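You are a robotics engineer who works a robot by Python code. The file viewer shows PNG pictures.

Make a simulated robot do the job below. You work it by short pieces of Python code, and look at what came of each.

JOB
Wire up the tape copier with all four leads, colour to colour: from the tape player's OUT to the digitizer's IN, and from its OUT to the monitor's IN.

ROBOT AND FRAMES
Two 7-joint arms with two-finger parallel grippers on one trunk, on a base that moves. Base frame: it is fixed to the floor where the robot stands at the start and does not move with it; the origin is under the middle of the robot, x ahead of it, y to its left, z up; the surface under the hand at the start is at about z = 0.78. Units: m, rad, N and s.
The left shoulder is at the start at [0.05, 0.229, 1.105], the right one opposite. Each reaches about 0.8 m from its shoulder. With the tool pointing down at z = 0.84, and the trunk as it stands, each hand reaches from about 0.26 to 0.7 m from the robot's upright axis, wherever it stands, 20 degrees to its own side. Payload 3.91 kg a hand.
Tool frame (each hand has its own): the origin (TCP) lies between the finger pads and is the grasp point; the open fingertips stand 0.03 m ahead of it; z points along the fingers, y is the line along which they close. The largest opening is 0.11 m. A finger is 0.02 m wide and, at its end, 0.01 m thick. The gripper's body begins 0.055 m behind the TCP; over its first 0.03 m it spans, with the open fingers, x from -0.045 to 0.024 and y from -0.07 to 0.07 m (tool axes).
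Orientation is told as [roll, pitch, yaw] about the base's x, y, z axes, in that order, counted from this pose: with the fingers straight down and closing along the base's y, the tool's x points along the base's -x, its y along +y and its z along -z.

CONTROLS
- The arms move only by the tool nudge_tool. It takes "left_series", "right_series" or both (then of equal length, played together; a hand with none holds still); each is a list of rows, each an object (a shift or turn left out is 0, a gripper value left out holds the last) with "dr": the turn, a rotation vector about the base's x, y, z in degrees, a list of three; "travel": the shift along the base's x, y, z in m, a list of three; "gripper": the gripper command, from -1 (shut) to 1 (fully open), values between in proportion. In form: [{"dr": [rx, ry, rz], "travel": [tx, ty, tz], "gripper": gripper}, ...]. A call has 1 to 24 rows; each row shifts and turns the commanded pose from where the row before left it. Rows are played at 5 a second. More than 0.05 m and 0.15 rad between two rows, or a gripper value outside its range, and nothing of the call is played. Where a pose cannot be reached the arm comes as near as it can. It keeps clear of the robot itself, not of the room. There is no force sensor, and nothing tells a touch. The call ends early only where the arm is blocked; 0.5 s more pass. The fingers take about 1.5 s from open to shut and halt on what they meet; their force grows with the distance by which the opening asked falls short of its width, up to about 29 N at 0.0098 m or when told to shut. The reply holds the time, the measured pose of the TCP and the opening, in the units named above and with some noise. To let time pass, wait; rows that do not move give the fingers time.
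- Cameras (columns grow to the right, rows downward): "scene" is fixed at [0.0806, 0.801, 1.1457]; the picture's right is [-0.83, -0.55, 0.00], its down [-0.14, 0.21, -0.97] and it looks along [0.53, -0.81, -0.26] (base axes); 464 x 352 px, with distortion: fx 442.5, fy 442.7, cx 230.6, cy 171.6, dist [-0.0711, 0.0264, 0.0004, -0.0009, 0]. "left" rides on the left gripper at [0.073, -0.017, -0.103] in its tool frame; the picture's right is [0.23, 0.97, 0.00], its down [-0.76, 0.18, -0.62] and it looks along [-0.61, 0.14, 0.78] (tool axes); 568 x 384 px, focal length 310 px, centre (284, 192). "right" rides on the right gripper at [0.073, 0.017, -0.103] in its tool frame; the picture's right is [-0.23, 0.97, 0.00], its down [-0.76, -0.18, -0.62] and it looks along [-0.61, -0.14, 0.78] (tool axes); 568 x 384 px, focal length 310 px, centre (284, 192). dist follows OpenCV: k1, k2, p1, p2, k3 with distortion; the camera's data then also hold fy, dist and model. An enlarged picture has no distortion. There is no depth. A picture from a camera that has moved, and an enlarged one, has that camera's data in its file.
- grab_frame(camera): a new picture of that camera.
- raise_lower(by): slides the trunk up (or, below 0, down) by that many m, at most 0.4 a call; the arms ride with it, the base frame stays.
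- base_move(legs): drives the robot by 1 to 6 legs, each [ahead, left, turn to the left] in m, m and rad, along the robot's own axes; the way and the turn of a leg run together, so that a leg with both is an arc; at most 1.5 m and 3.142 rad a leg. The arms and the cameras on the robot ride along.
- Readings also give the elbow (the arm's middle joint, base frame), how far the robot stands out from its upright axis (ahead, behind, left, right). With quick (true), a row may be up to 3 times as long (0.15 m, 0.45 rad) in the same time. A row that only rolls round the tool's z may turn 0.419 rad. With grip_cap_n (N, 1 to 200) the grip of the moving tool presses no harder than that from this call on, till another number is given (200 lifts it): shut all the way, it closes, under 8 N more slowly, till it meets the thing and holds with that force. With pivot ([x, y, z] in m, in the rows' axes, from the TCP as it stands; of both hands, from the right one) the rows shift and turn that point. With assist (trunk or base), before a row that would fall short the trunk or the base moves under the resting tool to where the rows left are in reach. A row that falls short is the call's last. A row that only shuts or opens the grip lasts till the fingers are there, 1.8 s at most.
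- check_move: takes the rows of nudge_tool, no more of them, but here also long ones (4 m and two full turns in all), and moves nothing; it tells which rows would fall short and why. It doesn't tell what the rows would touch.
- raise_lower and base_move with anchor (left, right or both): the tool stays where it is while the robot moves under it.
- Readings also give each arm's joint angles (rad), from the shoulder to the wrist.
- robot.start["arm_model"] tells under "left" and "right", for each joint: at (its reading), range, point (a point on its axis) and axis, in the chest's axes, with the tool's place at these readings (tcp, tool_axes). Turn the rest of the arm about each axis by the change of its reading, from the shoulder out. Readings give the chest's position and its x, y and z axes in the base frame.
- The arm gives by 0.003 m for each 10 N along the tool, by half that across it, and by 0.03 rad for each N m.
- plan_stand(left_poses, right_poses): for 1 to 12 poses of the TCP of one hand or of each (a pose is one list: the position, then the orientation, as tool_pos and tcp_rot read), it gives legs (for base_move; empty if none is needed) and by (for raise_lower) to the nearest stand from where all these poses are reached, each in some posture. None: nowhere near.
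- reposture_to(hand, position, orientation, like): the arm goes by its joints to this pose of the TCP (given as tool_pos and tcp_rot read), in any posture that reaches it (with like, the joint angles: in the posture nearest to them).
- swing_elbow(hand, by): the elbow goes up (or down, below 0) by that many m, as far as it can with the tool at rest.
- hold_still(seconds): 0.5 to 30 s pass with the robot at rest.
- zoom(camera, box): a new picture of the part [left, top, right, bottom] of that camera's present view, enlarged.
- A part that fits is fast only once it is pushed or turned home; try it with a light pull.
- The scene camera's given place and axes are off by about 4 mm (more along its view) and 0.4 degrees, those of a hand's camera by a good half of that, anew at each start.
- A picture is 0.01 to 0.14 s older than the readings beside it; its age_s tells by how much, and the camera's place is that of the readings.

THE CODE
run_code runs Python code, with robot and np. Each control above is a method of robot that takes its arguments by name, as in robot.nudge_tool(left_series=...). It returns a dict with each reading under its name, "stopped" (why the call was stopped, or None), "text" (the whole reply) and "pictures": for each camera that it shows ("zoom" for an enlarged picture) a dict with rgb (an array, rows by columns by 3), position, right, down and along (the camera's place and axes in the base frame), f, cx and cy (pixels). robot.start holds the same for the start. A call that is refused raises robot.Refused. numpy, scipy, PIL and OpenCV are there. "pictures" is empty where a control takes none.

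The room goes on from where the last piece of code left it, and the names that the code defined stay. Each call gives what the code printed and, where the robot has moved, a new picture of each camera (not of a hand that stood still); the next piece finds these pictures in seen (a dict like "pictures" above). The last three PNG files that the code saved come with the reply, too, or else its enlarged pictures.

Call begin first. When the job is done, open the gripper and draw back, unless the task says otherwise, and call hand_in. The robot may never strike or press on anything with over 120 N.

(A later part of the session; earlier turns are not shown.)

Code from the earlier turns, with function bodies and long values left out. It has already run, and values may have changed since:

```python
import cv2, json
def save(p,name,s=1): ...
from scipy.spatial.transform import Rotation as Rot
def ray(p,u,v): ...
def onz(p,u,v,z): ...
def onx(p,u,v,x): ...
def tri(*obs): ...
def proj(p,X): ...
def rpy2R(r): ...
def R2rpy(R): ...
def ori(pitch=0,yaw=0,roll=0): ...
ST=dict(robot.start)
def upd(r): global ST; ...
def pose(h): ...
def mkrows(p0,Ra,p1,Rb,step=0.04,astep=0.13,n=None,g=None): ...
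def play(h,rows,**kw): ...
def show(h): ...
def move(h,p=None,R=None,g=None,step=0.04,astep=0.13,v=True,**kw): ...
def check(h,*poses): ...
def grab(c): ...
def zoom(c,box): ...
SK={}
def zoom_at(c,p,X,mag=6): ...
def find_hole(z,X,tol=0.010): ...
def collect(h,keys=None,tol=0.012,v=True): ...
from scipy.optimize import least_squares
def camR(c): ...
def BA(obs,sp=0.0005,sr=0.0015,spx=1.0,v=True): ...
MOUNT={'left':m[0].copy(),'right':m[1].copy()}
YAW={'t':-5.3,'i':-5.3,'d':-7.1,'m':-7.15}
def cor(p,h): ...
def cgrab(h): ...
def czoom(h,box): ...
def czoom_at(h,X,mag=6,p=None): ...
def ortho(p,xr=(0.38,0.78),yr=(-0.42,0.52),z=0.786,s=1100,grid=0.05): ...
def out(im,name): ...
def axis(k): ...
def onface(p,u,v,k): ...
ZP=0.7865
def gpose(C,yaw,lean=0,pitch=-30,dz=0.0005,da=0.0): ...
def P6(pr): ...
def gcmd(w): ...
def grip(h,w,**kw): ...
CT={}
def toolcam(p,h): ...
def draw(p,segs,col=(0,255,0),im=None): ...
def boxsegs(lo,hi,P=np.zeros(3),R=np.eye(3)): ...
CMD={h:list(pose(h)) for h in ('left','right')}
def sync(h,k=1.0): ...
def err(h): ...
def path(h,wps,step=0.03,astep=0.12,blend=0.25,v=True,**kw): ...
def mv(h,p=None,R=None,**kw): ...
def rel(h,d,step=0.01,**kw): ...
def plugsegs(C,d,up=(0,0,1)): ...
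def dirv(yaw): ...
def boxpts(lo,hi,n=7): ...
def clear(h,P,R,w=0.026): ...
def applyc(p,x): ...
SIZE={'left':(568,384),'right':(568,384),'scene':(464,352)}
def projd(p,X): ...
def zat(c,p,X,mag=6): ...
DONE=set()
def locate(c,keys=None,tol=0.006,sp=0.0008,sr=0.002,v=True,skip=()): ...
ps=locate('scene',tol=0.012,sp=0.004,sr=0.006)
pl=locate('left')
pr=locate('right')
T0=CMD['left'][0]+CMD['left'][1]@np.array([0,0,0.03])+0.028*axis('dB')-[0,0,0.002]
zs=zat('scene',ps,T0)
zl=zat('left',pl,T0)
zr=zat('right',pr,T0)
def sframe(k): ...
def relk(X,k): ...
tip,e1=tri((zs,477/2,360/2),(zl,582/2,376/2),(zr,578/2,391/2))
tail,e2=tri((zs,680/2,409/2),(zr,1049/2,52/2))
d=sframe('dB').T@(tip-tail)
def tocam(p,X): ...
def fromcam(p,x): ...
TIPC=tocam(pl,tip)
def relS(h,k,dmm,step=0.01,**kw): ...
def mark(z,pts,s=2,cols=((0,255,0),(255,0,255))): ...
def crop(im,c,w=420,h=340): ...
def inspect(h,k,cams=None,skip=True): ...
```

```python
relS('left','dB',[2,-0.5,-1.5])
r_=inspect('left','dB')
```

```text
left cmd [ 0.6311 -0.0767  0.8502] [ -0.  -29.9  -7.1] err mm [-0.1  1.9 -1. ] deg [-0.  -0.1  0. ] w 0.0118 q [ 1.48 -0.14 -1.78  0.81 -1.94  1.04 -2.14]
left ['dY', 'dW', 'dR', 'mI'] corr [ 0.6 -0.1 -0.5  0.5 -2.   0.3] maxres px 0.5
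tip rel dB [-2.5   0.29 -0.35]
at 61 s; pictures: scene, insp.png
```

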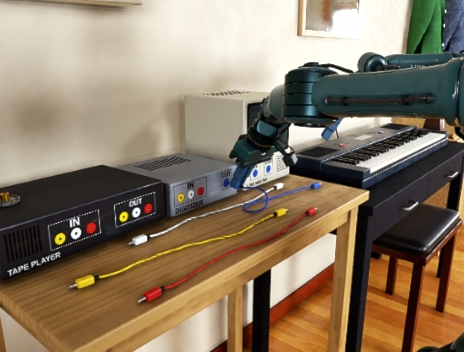

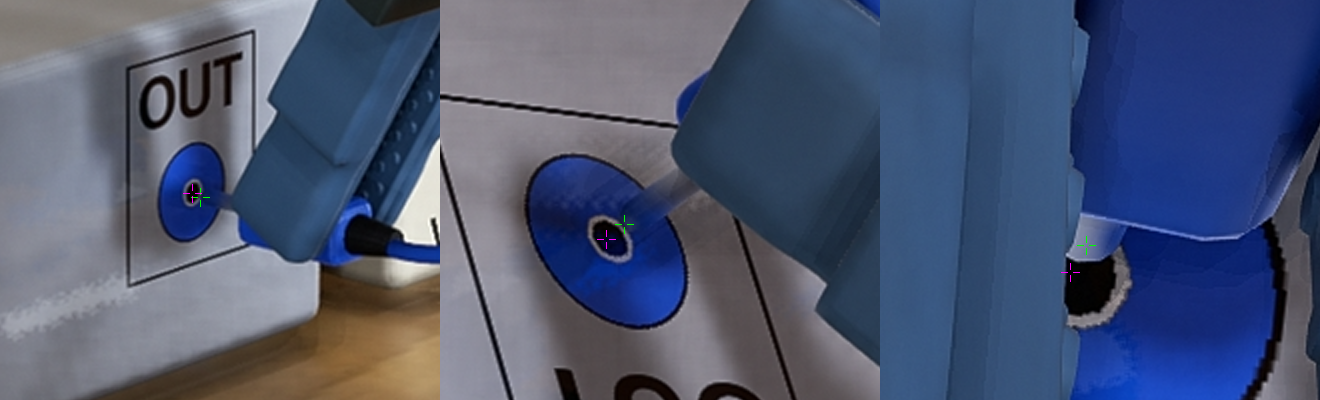

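```python
relS('left','dB',[7,-0.3,0.2],step=0.002)
r_=inspect('left','dB')
```

```text
left cmd [ 0.638  -0.0779  0.8504] [ -0.  -29.9  -7.1] err mm [-0.1  0.1 -0. ] deg [-0.   0.1  0.1] w 0.0118 q [ 1.47 -0.17 -1.78  0.75 -1.93  1.03 -2.18]
left ['dY', 'dW', 'dR', 'mI'] corr [ 1.4  0.3 -0.2  0.1 -2.5  1.6] maxres px 0.6
tip rel dB [3.74 0.12 0.13]
at 62 s; pictures: scene, left, insp.png
```

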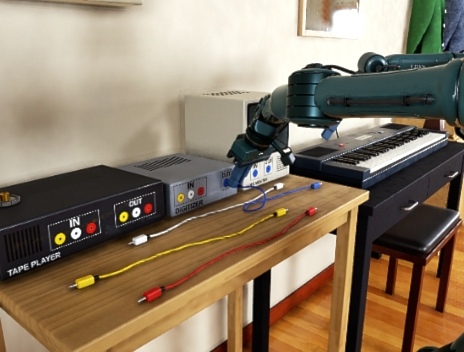

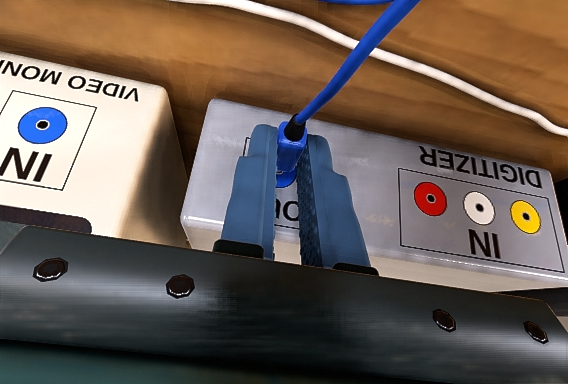

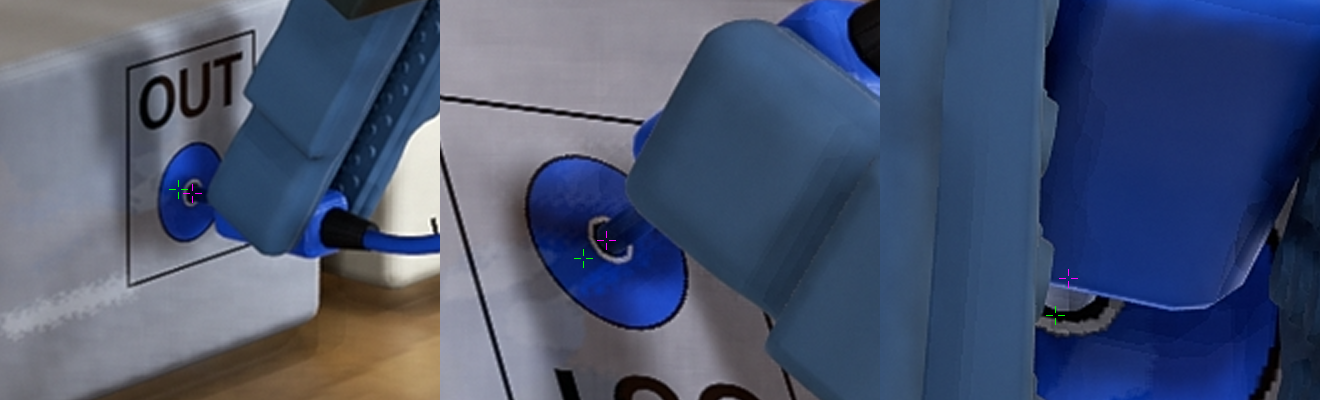

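```python
def depth(h,k):
    p=locate(h,skip=(k,),v=False);return relk(fromcam(p,TIPC),k)
def devshift(keys):
    p=cgrab('scene');o={}
    for k in keys:
        z=zat('scene',p,SK[k]);f=find_hole(z,SK[k],0.012)
        if f: o[k]=((np.array(f[:2])-proj(z,SK[k]))*((SK[k]-z['position'])@z['along'])/z['f']*1000).round(1).tolist()
    return o
print(devshift(['dR','dY']))
for s_ in (4,3,2,2):
    relS('left','dB',[s_,0,0],step=0.002,v=False);print(s_,depth('left','dB'),devshift(['dR','dY']),ST['left_width'])
r_=inspect('left','dB')
```

```text
{'dR': [0.1, 0.0], 'dY': [-0.0, 0.0]}
4 [7.21 0.21 0.19] {'dR': [0.1, 0.0], 'dY': [-0.0, 0.0]} 0.0118
3 [8.84 0.2  0.17] {'dR': [0.1, 0.0], 'dY': [-0.0, 0.0]} 0.0118
2 [9.66 0.21 0.16] {'dR': [0.1, 0.0], 'dY': [-0.1, 0.0]} 0.0118
2 [12.32  0.23  0.16] {'dR': [0.1, 0.0], 'dY': [-0.0, 0.0]} 0.0118
left ['dY', 'dW', 'dR', 'mI'] corr [ 0.8 -0.3 -0.9  0.7 -1.5  0.3] maxres px 0.4
tip rel dB [12.32  0.22  0.16]
at 65 s; pictures: scene, left, insp.png
```

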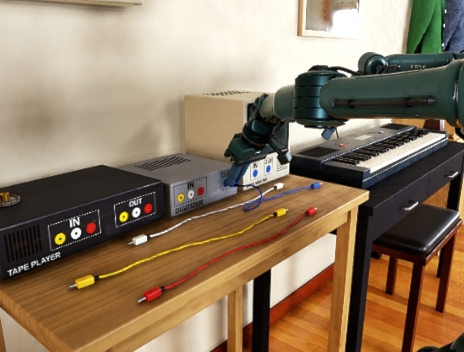

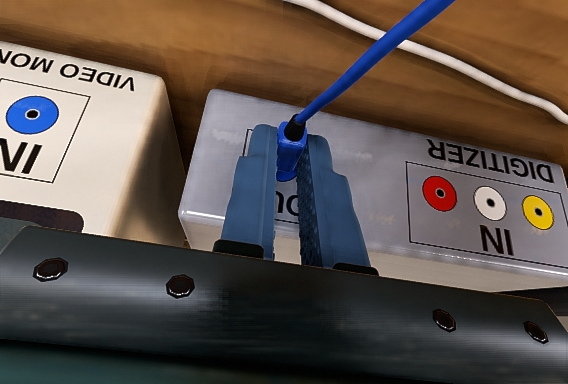

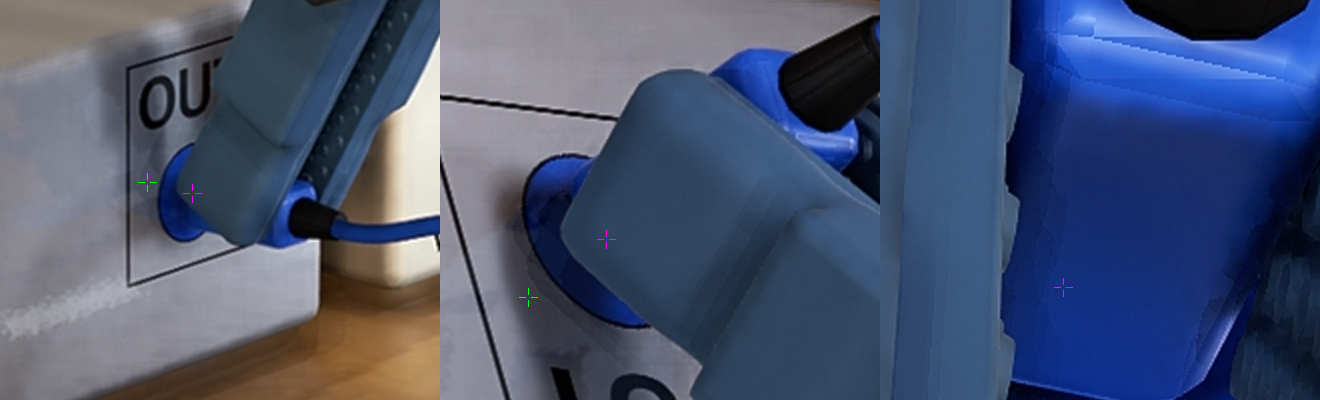

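```python
for s_ in (1.5,1.5,1.5):
    relS('left','dB',[s_,0,0],step=0.002,v=False);print(s_,depth('left','dB'),devshift(['dR','dY']),ST['left_width'])
r_=inspect('left','dB')
```

```text
1.5 [13.21  0.21  0.14] {'dR': [0.1, 0.0], 'dY': [-0.0, 0.0]} 0.0118
1.5 [13.8   0.22  0.13] {'dR': [0.1, 0.0], 'dY': [-0.0, -0.0]} 0.0118
1.5 [13.91  0.12  0.39] {'dR': [0.3, -0.1], 'dY': [0.3, -0.1]} 0.0118
left ['dY', 'dW', 'dR', 'mI'] corr [ 3.  -0.1 -1.6  0.8 -3.7  1.4] maxres px 1.1
tip rel dB [13.91  0.12  0.39]
at 66 s; pictures: scene, insp.png
```

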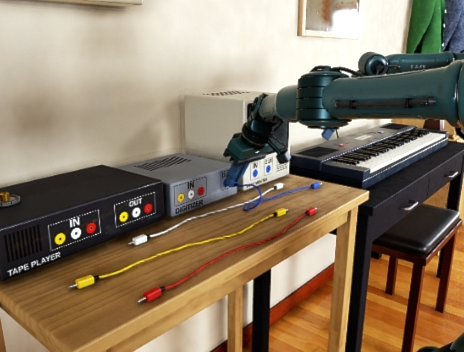

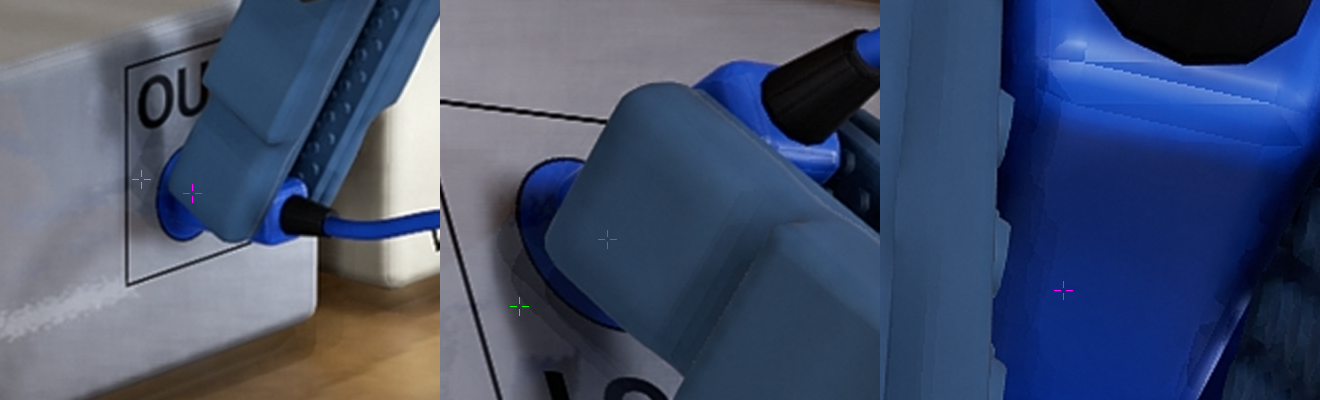

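```python
for s_ in (-4,-1,-1):
    relS('left','dB',[s_,0,0],step=0.002,v=False);print(s_,depth('left','dB'),devshift(['dR','dY']),ST['left_width'])
relS('left','dB',[1,0,0],v=False)
grip('left',0.013);grip('left',0.026)
rel('left',-0.012*axis('dB')+[0,0,0.035],step=0.01)
DONE.add('dB')
pr=locate('right');ps=locate('scene')
zs=zat('scene',ps,SK['dB']);zr=zat('right',pr,SK['dB']-0.015*axis('dB'))
save(zs,'a.png',1.5);save(zr,'c.png',1.5)
```

```text
-4 [13.94  0.09  0.47] {'dR': [0.5, -0.2], 'dY': [0.7, -0.2]} 0.0118
-1 [13.94  0.09  0.47] {'dR': [0.5, -0.2], 'dY': [0.7, -0.2]} 0.0118
-1 [13.94  0.1   0.47] {'dR': [0.5, -0.2], 'dY': [0.7, -0.2]} 0.0118
left width 0.0134
left width 0.0262
left cmd [ 0.6365 -0.0777  0.8854] [ -0.  -29.9  -7.1] err mm [-0.6  0.6  2. ] deg [-0.1  0.1 -0.1] w 0.0262 q [ 1.54 -0.14 -1.75  0.81 -1.9   1.09 -2.18]
right ['dW', 'dR', 'mI', 'mO'] corr [ 0.7 -0.7  0.   0.9  1.6  1.2] maxres px 0.7
scene ['tR', 'tW', 'tY', 'iR', 'iW', 'iY', 'dY', 'dW', 'dR'] corr [ 0.3 -0.1  0.9 -0.2 -0.7 -0.2] maxres px 1.0
at 71 s; pictures: scene, left, a.png, c.png
```

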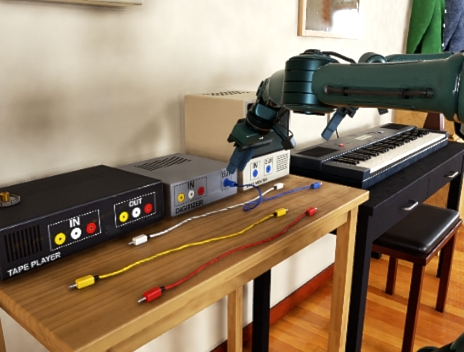

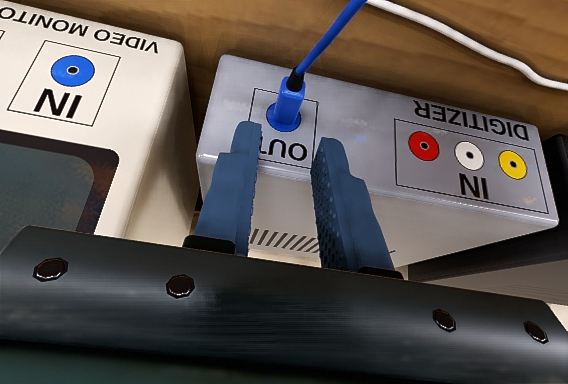

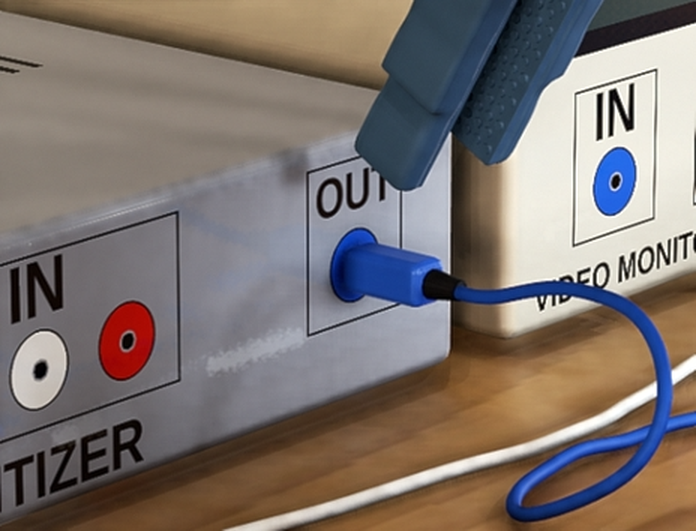

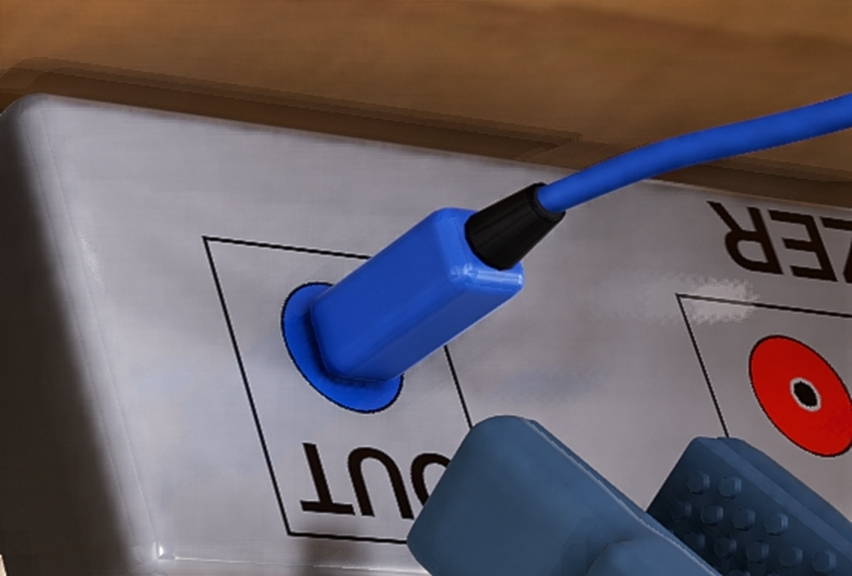

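```python
DEVK={'tape':['tR','tW','tY','iR','iW','iY'],'dig':['dB','dR','dW','dY'],'mon':['mI','mO']}
def observe(c,tol=0.006):
    p=cgrab(c);ob=[]
    for k in SK:
        if k in DONE: continue
        z=zat(c,p,SK[k])
        if z is None: continue
        f=find_hole(z,SK[k],tol)
        if f is not None and f[2]<20: ob.append((k,{a_:z[a_] for a_ in z if a_!='rgb'},f))
    return c,ob
def refit(views,devs,apply=True):
    cen={d_:np.mean([SK[k] for k in DEVK[d_]],0) for d_ in devs};n=3*len(devs)
    def pts(x):
        P_=dict(SK)
        for i,d_ in enumerate(devs):
            for k in DEVK[d_]: P_[k]=cen[d_]+Rot.from_rotvec([0,0,x[3*i+2]]).apply(SK[k]-cen[d_])+[x[3*i],x[3*i+1],0]
        return P_
    def res(x):
        P_=pts(x);r=[x[:n]/np.array([.003,.003,.03]*len(devs))]
        for j,(c_,ob) in enumerate(views):
            y=x[n+6*j:n+6*j+6];r.append(y/(np.array([.0007]*3+[.0015]*3)*(0.15 if c_=='scene' else 1)))
            r+=[(proj(applyc(z,y),P_[k])-f[:2])/0.5 for k,z,f in ob]
        return np.concatenate(r)
    s=least_squares(res,np.zeros(n+6*len(views)),x_scale=1e-3,loss='soft_l1',f_scale=2)
    print([(c_,len(ob)) for c_,ob in views],'maxres',np.abs(s.fun).max().round(1))
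    for i,d_ in enumerate(devs): print(d_,'shift mm',(s.x[3*i:3*i+2]*1000).round(2),'deg',np.degrees(s.x[3*i+2]).round(2))
    if apply:
        SK.update(pts(s.x))
        for i,d_ in enumerate(devs):
            for k0 in {k[0] for k in DEVK[d_]}: YAW[k0]+=np.degrees(s.x[3*i+2])
SK0={k:v.copy() for k,v in SK.items()}
vs=[observe('right'),observe('left')]
path('left',[([0.58,-0.02,0.95],None),([0.55,0.10,0.93],ori(-30,-5))])
vs+=[observe('left'),observe('scene')]
refit(vs,['dig'])
mv('left',[0.47,0.15,1.03],ori(-3,0))
pl,pr=cgrab('left'),cgrab('right')
out(np.vstack([ortho(pl),ortho(pr)]),'map.png')
```

```text
left cmd [0.55 0.1  0.93] [ -0. -30.  -5.] err mm [-1.4  1.9  4.1] deg [ 0.1 -0.2 -0.2] w 0.0262 q [ 1.7   0.56 -1.77  1.75 -1.98  1.21 -1.93]
[('right', 4), ('left', 4), ('left', 7), ('scene', 9)] maxres 1.9
dig shift mm [ 0.1  -1.03] deg 0.38
left cmd [0.47 0.15 1.03] [ 0. -3.  0.] err mm [-0.6  0.7  1.6] deg [-0.1  0.1  0.1] w 0.0262 q [ 1.87  0.65 -1.61  1.7  -1.36  1.66 -2.08]
at 74 s; pictures: scene, left, map.png
```

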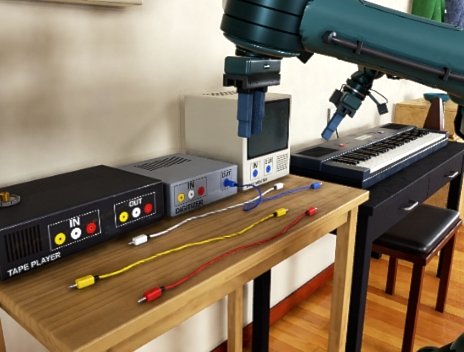

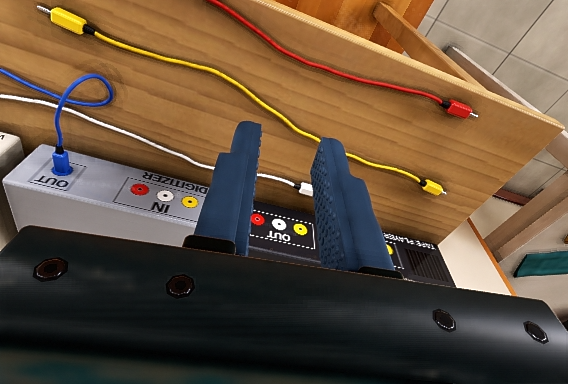

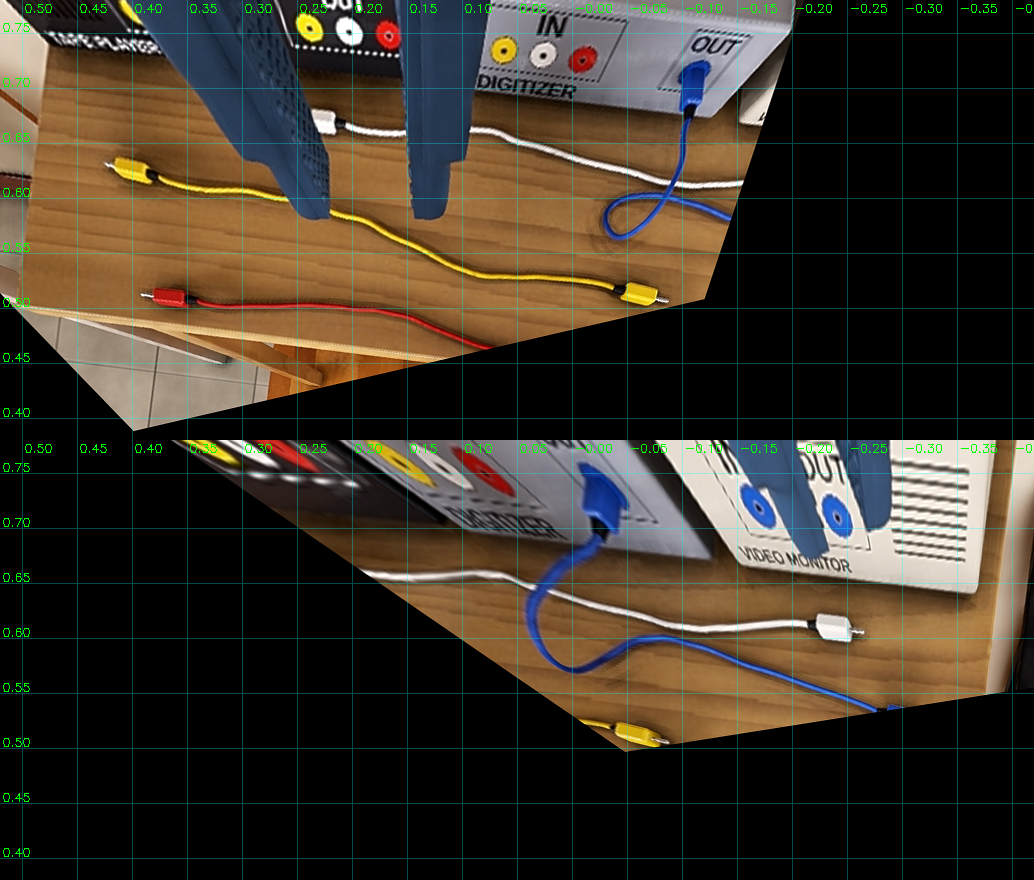

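```python
grip('left',0.004)
def tpose(T,yaw,pitch):
    R=ori(pitch,yaw);return np.array(T)-0.03*R[:,2],R
P,R=tpose([0.6945,0.2275,0.7868],-6,-24)
print(clear('left',P,R,0.004),clear('left',P+[0,0,0.05],R,0.004))
path('left',[(P+[-0.03,0,0.10],R),(P+[-0.003,0,0.03],R)],step=0.02)
pl=locate('left');print(pl['position']-(CMD['left'][0]+CMD['left'][1]@CT['left'][0]))
s1=zoom('scene',[95,175,205,258]);save(s1,'b.png',1.5)
```

```text
left width 0.0043
{'body': (12.2, 'tape'), 'wrist': (40.5, 'tape'), 'cam': (76.5, 'table'), 'fing': (3.2, 'table')} {'body': (55.5, 'tape'), 'wrist': (85.5, 'tape'), 'cam': (122.0, 'tape'), 'fing': (8.9, 'tape')}
left cmd [0.6794 0.2288 0.8442] [ -0. -24.  -6.] err mm [ 1.5 -2.  -3.1] deg [ 0.2  0.  -0. ] w 0.0043 q [ 1.45  0.47 -1.67  0.94 -1.74  1.   -2.71]
left ['tR', 'tW', 'iR', 'iW', 'iY'] corr [ 1.7 -0.4 -0.5  0.5  0.5  0.1] maxres px 0.4
[ 0.0019 -0.0006 -0.0025]
at 79 s; pictures: scene, left, b.png
```

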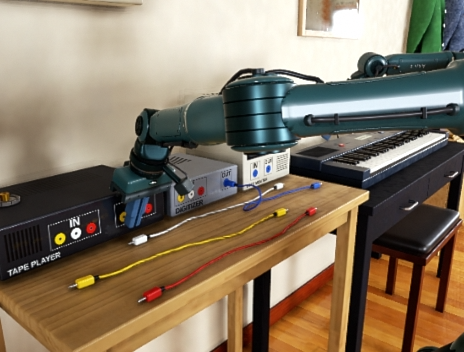

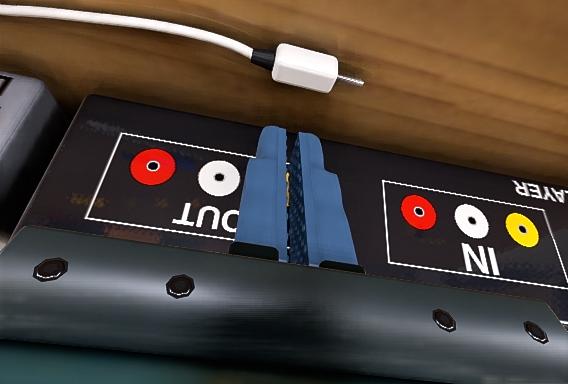

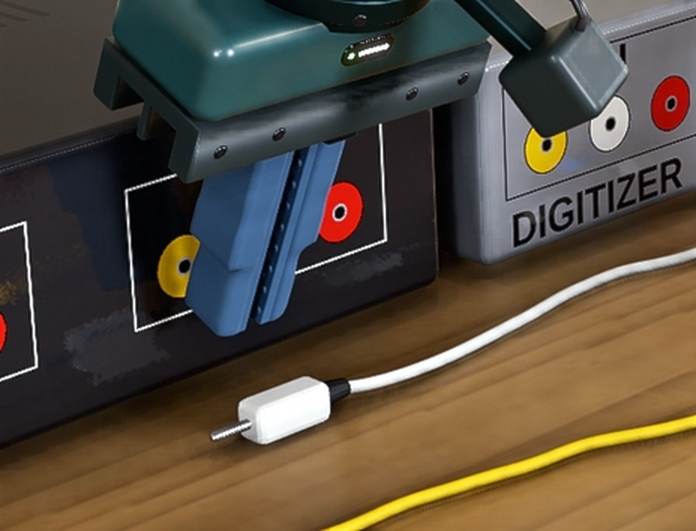

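```python
def toolfrom(p,h):
    R=camR(p)@CT[h][1].T;return p['position']-R@CT[h][0],R
def fix(h,p=None,rot=False):
    p=p or locate(h,v=False);P_,R_=toolfrom(p,h)
    print('fix mm',((P_-CMD[h][0])*1000).round(1),'deg',np.degrees(Rot.from_matrix(R_@CMD[h][1].T).as_rotvec()).round(2))
    CMD[h][0]=P_
    if rot: CMD[h][1]=R_
    return p
fix('left',pl)
mv('left',P,R,step=0.007,blend=0)
s0=zoom('scene',[100,195,180,256])
P2,R2=tpose([0.6545,0.2275,0.7868],-12,-24)
mv('left',P2,R2,step=0.005,blend=0)
s1=zoom('scene',[100,195,180,256]);out(np.hstack([s0['rgb'],s1['rgb']]),'b.png')
```

```text
fix mm [ 1.8 -0.3 -2.6] deg [0.17 0.08 0.04]
left cmd [0.6824 0.2288 0.8142] [ -0. -24.  -6.] err mm [-2.2  1.2  0.3] deg [0.2 0.  0. ] w 0.0043 q [ 1.4   0.45 -1.68  0.89 -1.75  0.95 -2.72]
left cmd [0.6426 0.23   0.8142] [  0. -24. -12.] err mm [-1.4  1.   2.3] deg [-0.1  0.1 -0.1] w 0.0042 q [ 1.42  0.61 -1.7   1.18 -1.78  0.94 -2.7 ]
at 82 s; pictures: scene, left, b.png
```

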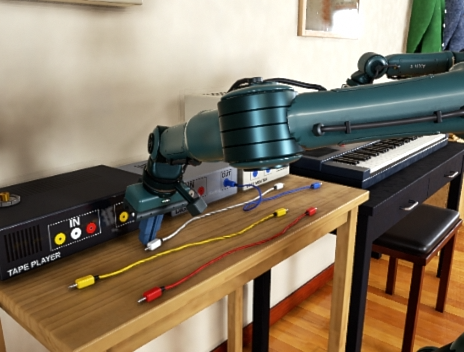

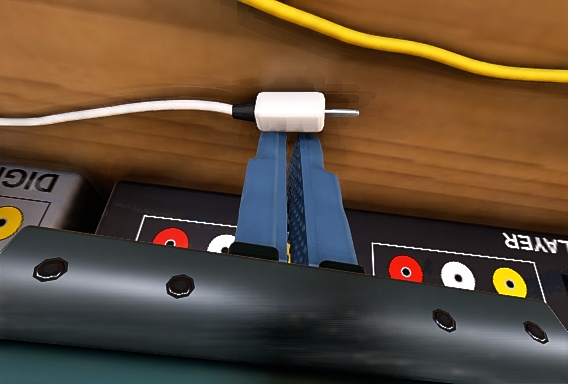

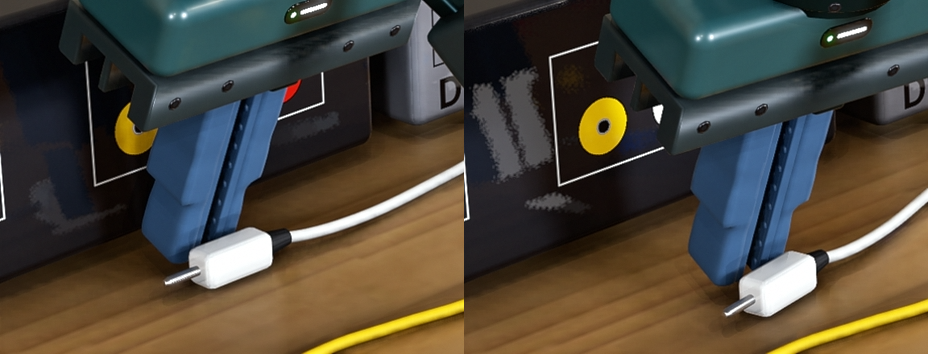

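```python
path('left',[(CMD['left'][0]+[0.006,0,0.004],None),(CMD['left'][0]+[0.006,0,0.03],None),([0.625,0.235,0.90],ori(-12,0))],step=0.012)
pl=locate('left')
def plugmap(p,C,half=0.045,s=8000):
    im=ortho(p,(C[0]-half,C[0]+half),(C[1]-half,C[1]+half),ZP,s,grid=0.01);return im
def look_plug(h,C,p=None,mag=None,name='pm.png'):
    p=p or locate(h);dist=np.linalg.norm(np.array(C)-p['position'])
    z=zat(h,p,C,mag or min(6,dist*14));save(z,name,2);return z
zw=look_plug('left',[0.63,0.229,ZP],pl)
```

```text
left cmd [0.625 0.235 0.9  ] [  0. -12.   0.] err mm [-1.8  0.9  4.7] deg [ 0.1  0.  -0.3] w 0.0043 q [ 1.61  0.57 -1.7   1.15 -1.61  1.31 -2.56]
left ['tR', 'tW', 'iR', 'iW', 'iY'] corr [ 0.2  0.2 -0.1 -0.7  0.2  2.6] maxres px 0.3
at 85 s; pictures: scene, left, pm.png
```

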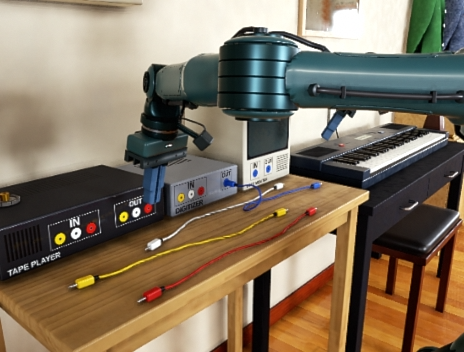

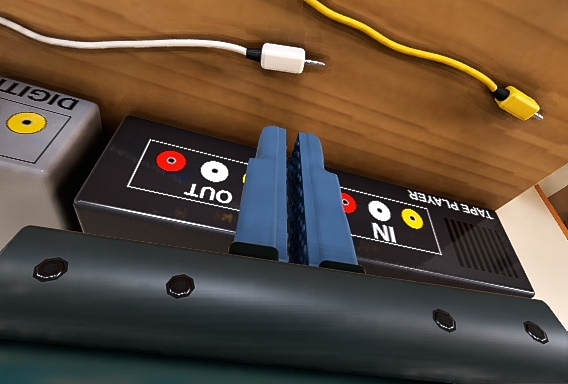

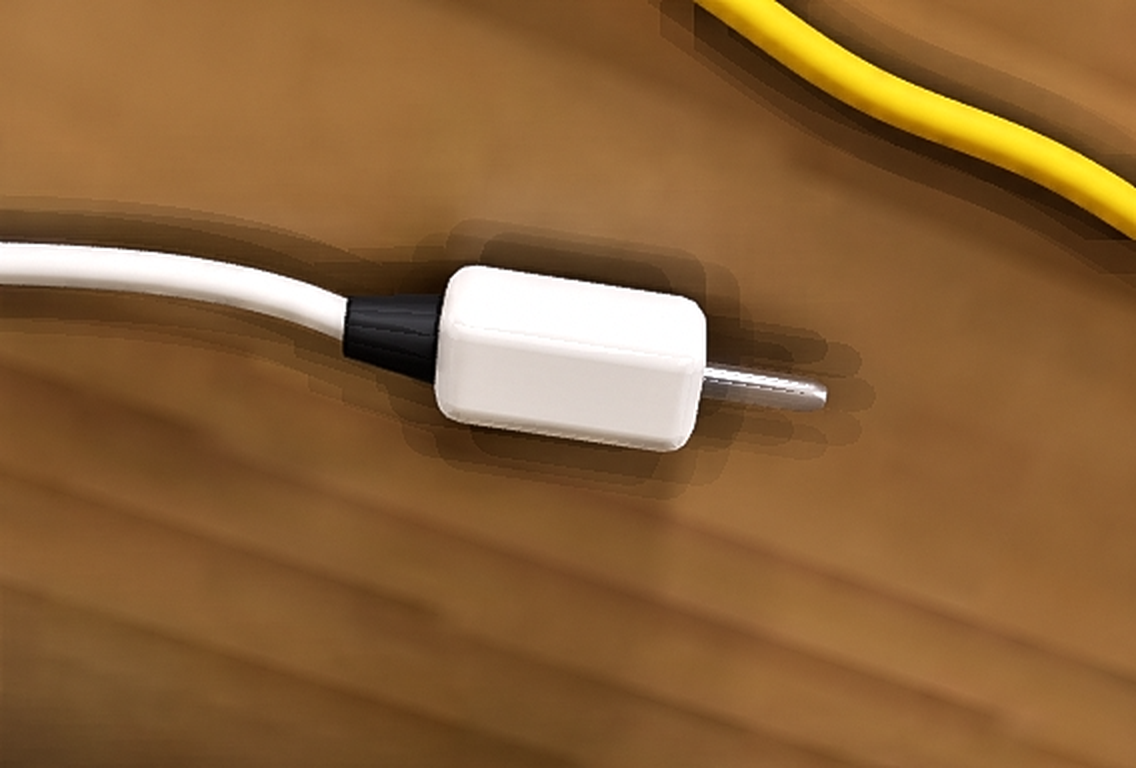

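```python
def plugpose(z,tip,tail,s=2):
    a_=onz(z,tip[0]/s,tip[1]/s,ZP);b_=onz(z,tail[0]/s,tail[1]/s,ZP);d=a_-b_
    C=(a_+b_)/2-0.002*d/np.linalg.norm(d);yaw=np.degrees(np.arctan2(d[1],d[0]))
    print('C',C,'yaw',yaw.round(1),'len',np.linalg.norm(d).round(4));return C,yaw
Cw,yw=plugpose(zw,(826,396),(345,326))
fix('left',pl)
for lean in (0,-3,-5):
    print(lean,clear('left',*gpose(Cw,yw,lean,pitch=-24,dz=0.001),w=0.024))
P,R=gpose(Cw,yw,-4,pitch=-24,dz=0.001)
check('left',([0.59,0.22,0.92],ori(-22,50)),(P+[-0.01,0,0.08],R),(P,R))
```

```text
C [0.631  0.2289 0.7865] yaw 95.1 len 0.0516
fix mm [-1.2 -0.1  2.3] deg [ 0.13 -0.02 -0.25]
0 {'body': (0.9, 'tape'), 'wrist': (21.5, 'tape'), 'cam': (11.7, 'dig'), 'fing': (3.9, 'table')}
-3 {'body': (5.6, 'tape'), 'wrist': (26.0, 'tape'), 'cam': (16.0, 'dig'), 'fing': (2.7, 'table')}
-5 {'body': (8.6, 'tape'), 'wrist': (29.1, 'tape'), 'cam': (18.8, 'dig'), 'fing': (1.9, 'table')}
every row is in reach
at 85 s; pictures: scene
```

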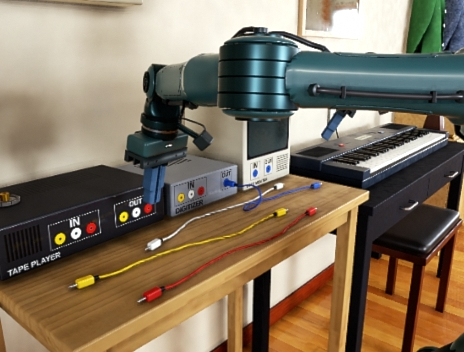

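```python
P,R=gpose(Cw,88,-3,pitch=-24,dz=0.0003)
print(clear('left',P,R,0.026))
grip('left',0.026)
path('left',[([0.60,0.22,0.92],ori(-22,45)),(P+[-0.01,0,0.08],R),(P+[0,0,0.022],R)],step=0.02)
def hover_check(h,C,yaw,mag=3):
    p=locate(h);fix(h,p)
    z=zat(h,p,np.array(C)+[0,0,0.008],mag)
    out(np.hstack([z['rgb'],draw(z,plugsegs(C,dirv(yaw)))]),'a.png');return z
z=hover_check('left',Cw,yw)
```

```text
{'body': (12.1, 'tape'), 'wrist': (36.2, 'tape'), 'cam': (32.1, 'dig'), 'fing': (2.0, 'table')}
left width 0.0266
left cmd [0.6291 0.2168 0.8362] [ -3.3 -24.   89.3] err mm [-0.2 -0.7 -1.2] deg [-0.   0.  -0.2] w 0.0266 q [ 1.48  0.21 -1.8   0.76 -1.84  1.51 -1.  ]
left ['tW'] corr [ 1.9  0.9  1.7 -0.8  1.4 -0.1] maxres px 0.1
fix mm [-2.5  1.  -2.2] deg [ 0.06 -0.1  -0.04]
at 89 s; pictures: scene, left, a.png
```

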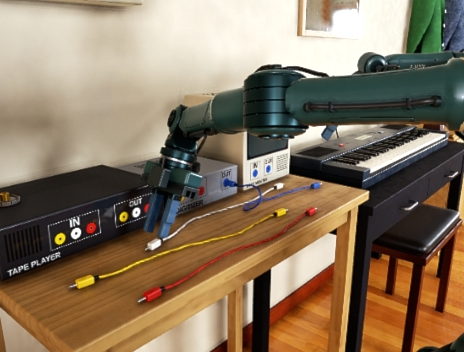

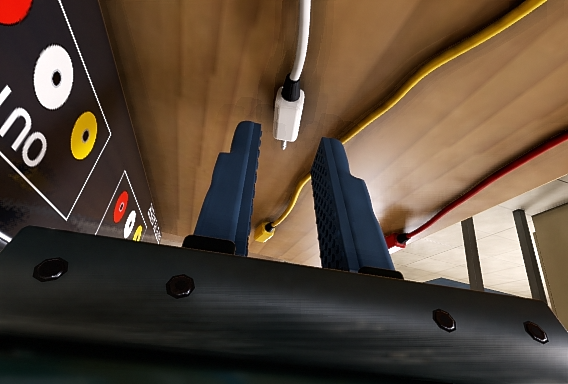

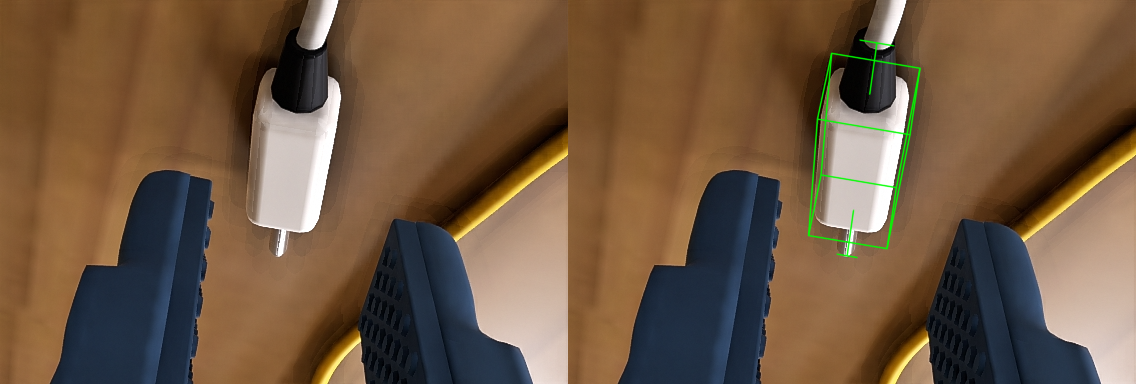

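```python
def take(h,P,R,C,lift=0.02):
    mv(h,P,R,step=0.007,blend=0)
    ps=cgrab('scene');s0=zat('scene',ps,np.array(C)+[0,0,0.015]);w0=czoom(h,[210,80,360,181])
    grip(h,0.017);grip(h,0.0)
    rel(h,[0,0,lift],step=0.007)
    s1=zat('scene',ps,np.array(C)+[0,0,0.015]);w1=czoom(h,[210,80,360,181])
    out(np.hstack([s0['rgb'],s1['rgb']]),'a.png');out(np.hstack([w0['rgb'],w1['rgb']]),'b.png')
take('left',P,R,Cw)
```

```text
left cmd [0.6291 0.2168 0.8142] [ -3.3 -24.   89.3] err mm [ 2.2 -0.2 -0.3] deg [-0.   0.  -0.2] w 0.0266 q [ 1.44  0.17 -1.8   0.67 -1.85  1.47 -1.02]
left width 0.0171
left width 0.0115
left cmd [0.6291 0.2168 0.8342] [ -3.3 -24.   89.3] err mm [ 4.1 -0.4  1.3] deg [-0.1 -0.1 -0.2] w 0.0115 q [ 1.48  0.19 -1.79  0.72 -1.84  1.51 -1.02]
at 92 s; pictures: scene, left, a.png, b.png
```

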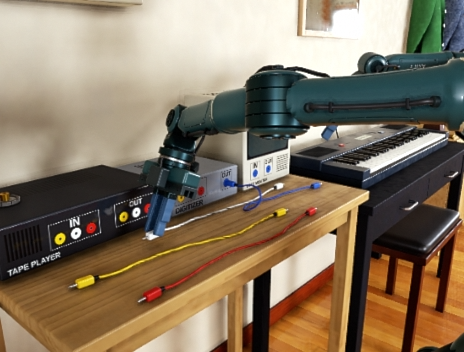

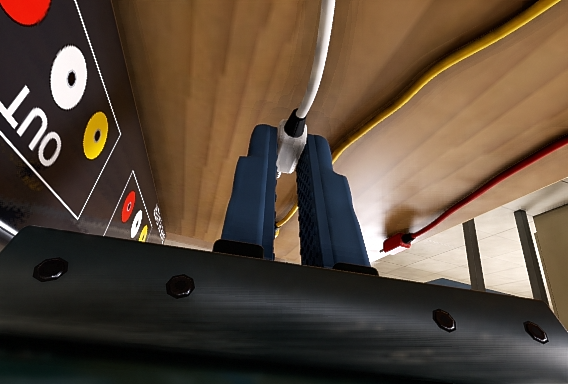

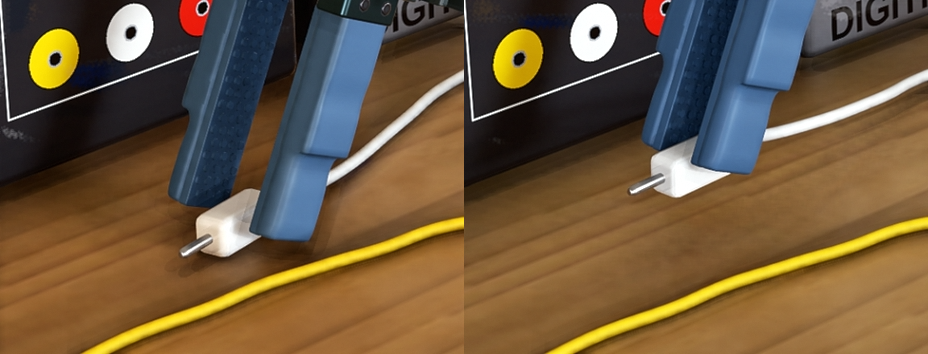

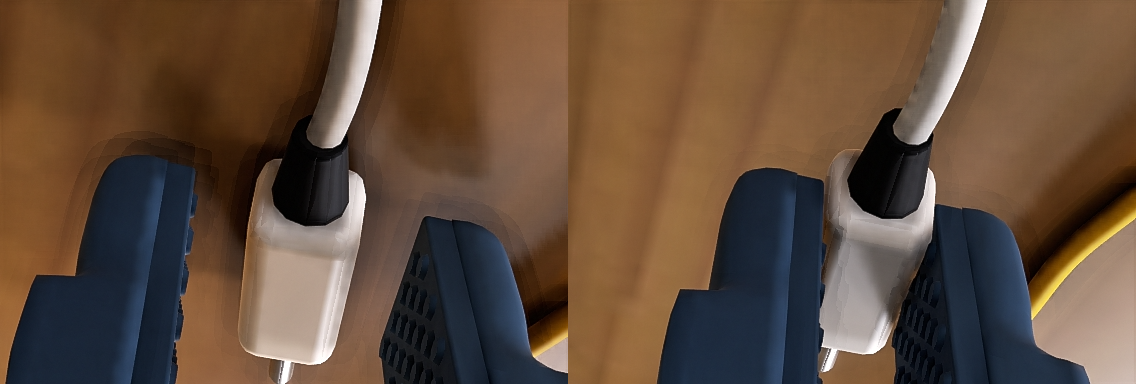

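```python
mv('right',[0.45,-0.17,1.0],ori(-10,10))
path('left',[([0.61,0.24,0.87],ori(-24,92)),([0.57,0.36,0.88],ori(-24,100))],step=0.012)
pr=cgrab('right');out(ortho(pr),'map.png')
```

```text
right cmd [ 0.45 -0.17  1.  ] [ -0. -10.  10.] err mm [-0.7  0.3  1.3] deg [-0.3 -0.1  0.3] w 0.0137 q [ 1.87  0.8  -1.68  1.93 -1.48  1.5  -2.19]
left cmd [0.57 0.36 0.88] [ -0. -24. 100.] err mm [ 3.  -1.4  1.2] deg [0.3 0.2 0.1] w 0.0115 q [ 1.58  0.62 -1.79  1.09 -1.8   1.65 -0.92]
at 97 s; pictures: scene, right, left, map.png
```

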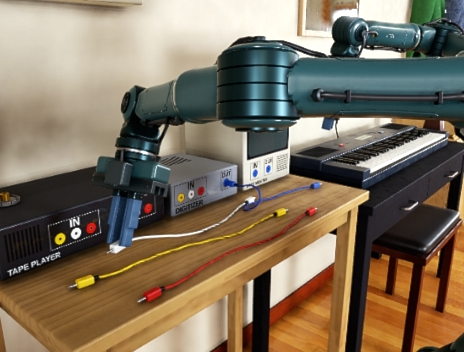

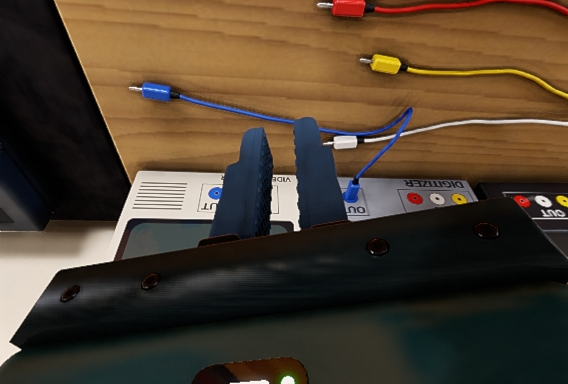

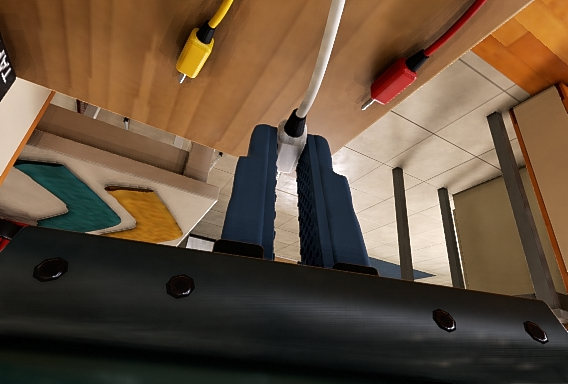

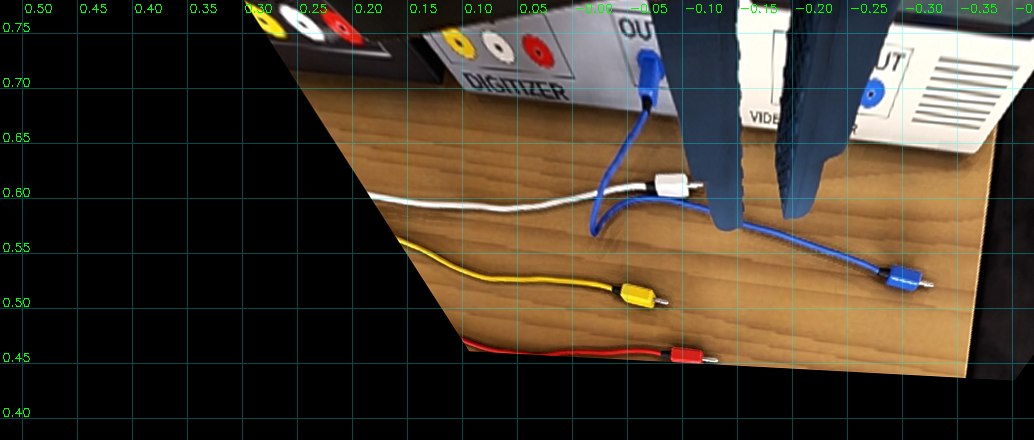

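```python
path('left',[([0.565,0.475,0.89],ori(-24,100))],step=0.010)
pr=cgrab('right');out(ortho(pr),'map.png')
```

```text
left cmd [0.565 0.475 0.89 ] [ -0. -24. 100.] err mm [0.6 1.3 2. ] deg [-0.3 -0.3  0. ] w 0.0115 q [ 1.6   0.78 -1.79  0.97 -1.83  1.57 -1.18]
at 100 s; pictures: scene, left, map.png
```

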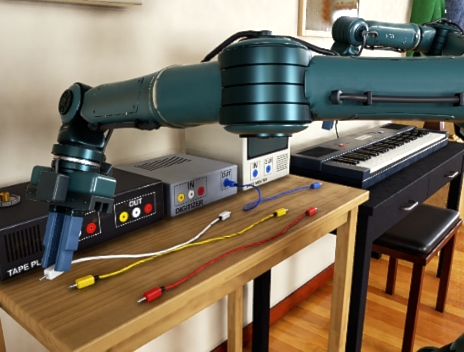

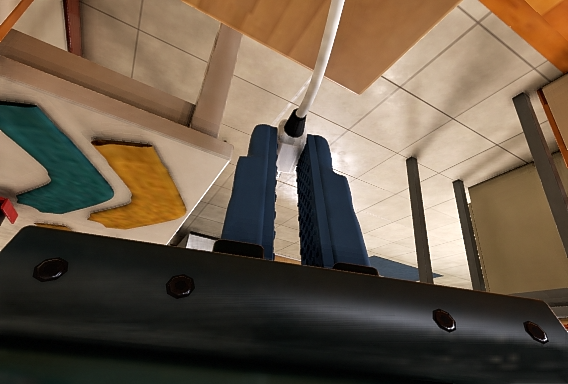

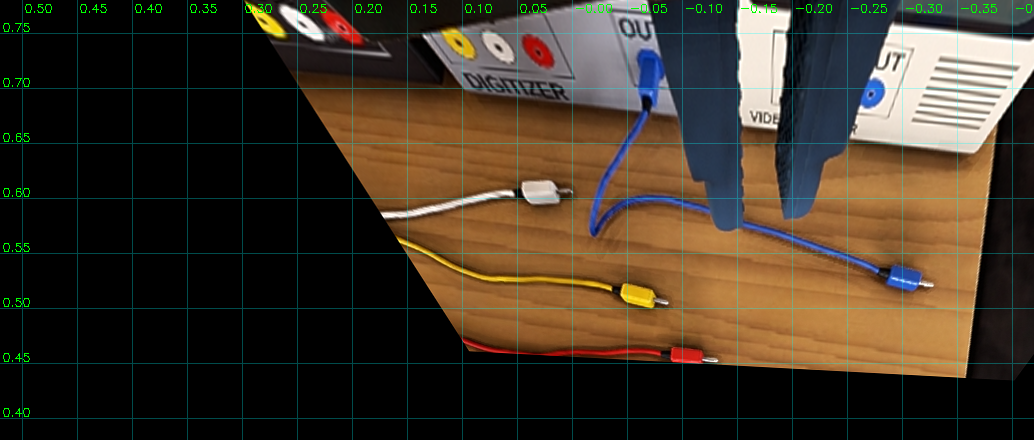

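```python
PIT=-24
P,R=gpose(SK['tW']-0.028*axis('tW')-0.035*axis('tW'),YAW['t'],pitch=PIT,dz=0.001)
path('left',[([0.57,0.36,0.97],ori(PIT,85)),([0.58,0.24,0.99],ori(PIT,45)),([0.59,0.20,0.97],R),([0.605,0.20,0.90],R),(P,R)],step=0.015,astep=0.08)
print(clear('right',np.array([0.55,-0.03,0.93]),ori(-32,25),0.014))
mv('right',[0.55,-0.03,0.93],ori(-32,25))
def pinviews(h,k,pit,mag=6):
    global ps,ph,po,zs,zh,zo
    o='left' if h=='right' else 'right'
    ps=locate('scene');ph=locate(h);po=locate(o)
    Pt,Rt=toolfrom(ph,h);fw=Rt@np.array([-np.cos(np.radians(pit)),0,-np.sin(np.radians(pit))])
    C=Pt+Rt@[0,0,0.03]-[0,0,0.001];T=C+0.028*fw
    zs=zat('scene',ps,C,mag);zh=zat(h,ph,C+0.01*fw,mag);zo=zat(o,po,C,mag)
    for z,n_ in ((zs,'a.png'),(zh,'b.png'),(zo,'c.png')):
        if z is not None: save(z,n_,2);print(n_,'tip',(proj(z,T)*2).round(),'tail',(proj(z,C-0.024*fw)*2).round())
pinviews('left','tW',PIT)
```

```text
left cmd [0.6349 0.2022 0.8517] [  0.  -24.   -5.3] err mm [ 1.2  2.  -0.6] deg [-0.  -0.3  0.1] w 0.0115 q [ 1.5   0.58 -1.74  1.27 -1.84  1.02 -2.44]
{'body': (96.7, 'mon'), 'wrist': (126.4, 'mon'), 'cam': (174.8, 'table'), 'fing': (109.3, 'dig')}
right cmd [ 0.55 -0.03  0.93] [  0. -32.  25.] err mm [1.5 1.7 0.6] deg [ 0.  -0.2  0.2] w 0.0137 q [ 1.66  0.44 -1.74  1.67 -1.95  1.06 -2.21]
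scene ['tR', 'tW', 'tY', 'iR', 'iW', 'iY', 'dY', 'dW', 'dR'] corr [-0.   0.  -0.2  0.1  0.1 -0.2] maxres px 0.4
left ['tR', 'iR', 'iW', 'iY', 'dY'] corr [ 0.2  0.3 -0.7 -0.1 -2.7  0.6] maxres px 0.7
right ['tR', 'tW', 'tY', 'dY', 'dR'] corr [ 0.5  0.8  0.4 -2.1  0.2  1.1] maxres px 0.4
a.png tip [354. 313.] tail [569. 388.]
b.png tip [488. 592.] tail [ 771. -150.]
c.png tip [318. 560.] tail [820. 214.]
at 110 s; pictures: scene, right, left, a.png, b.png, c.png
```

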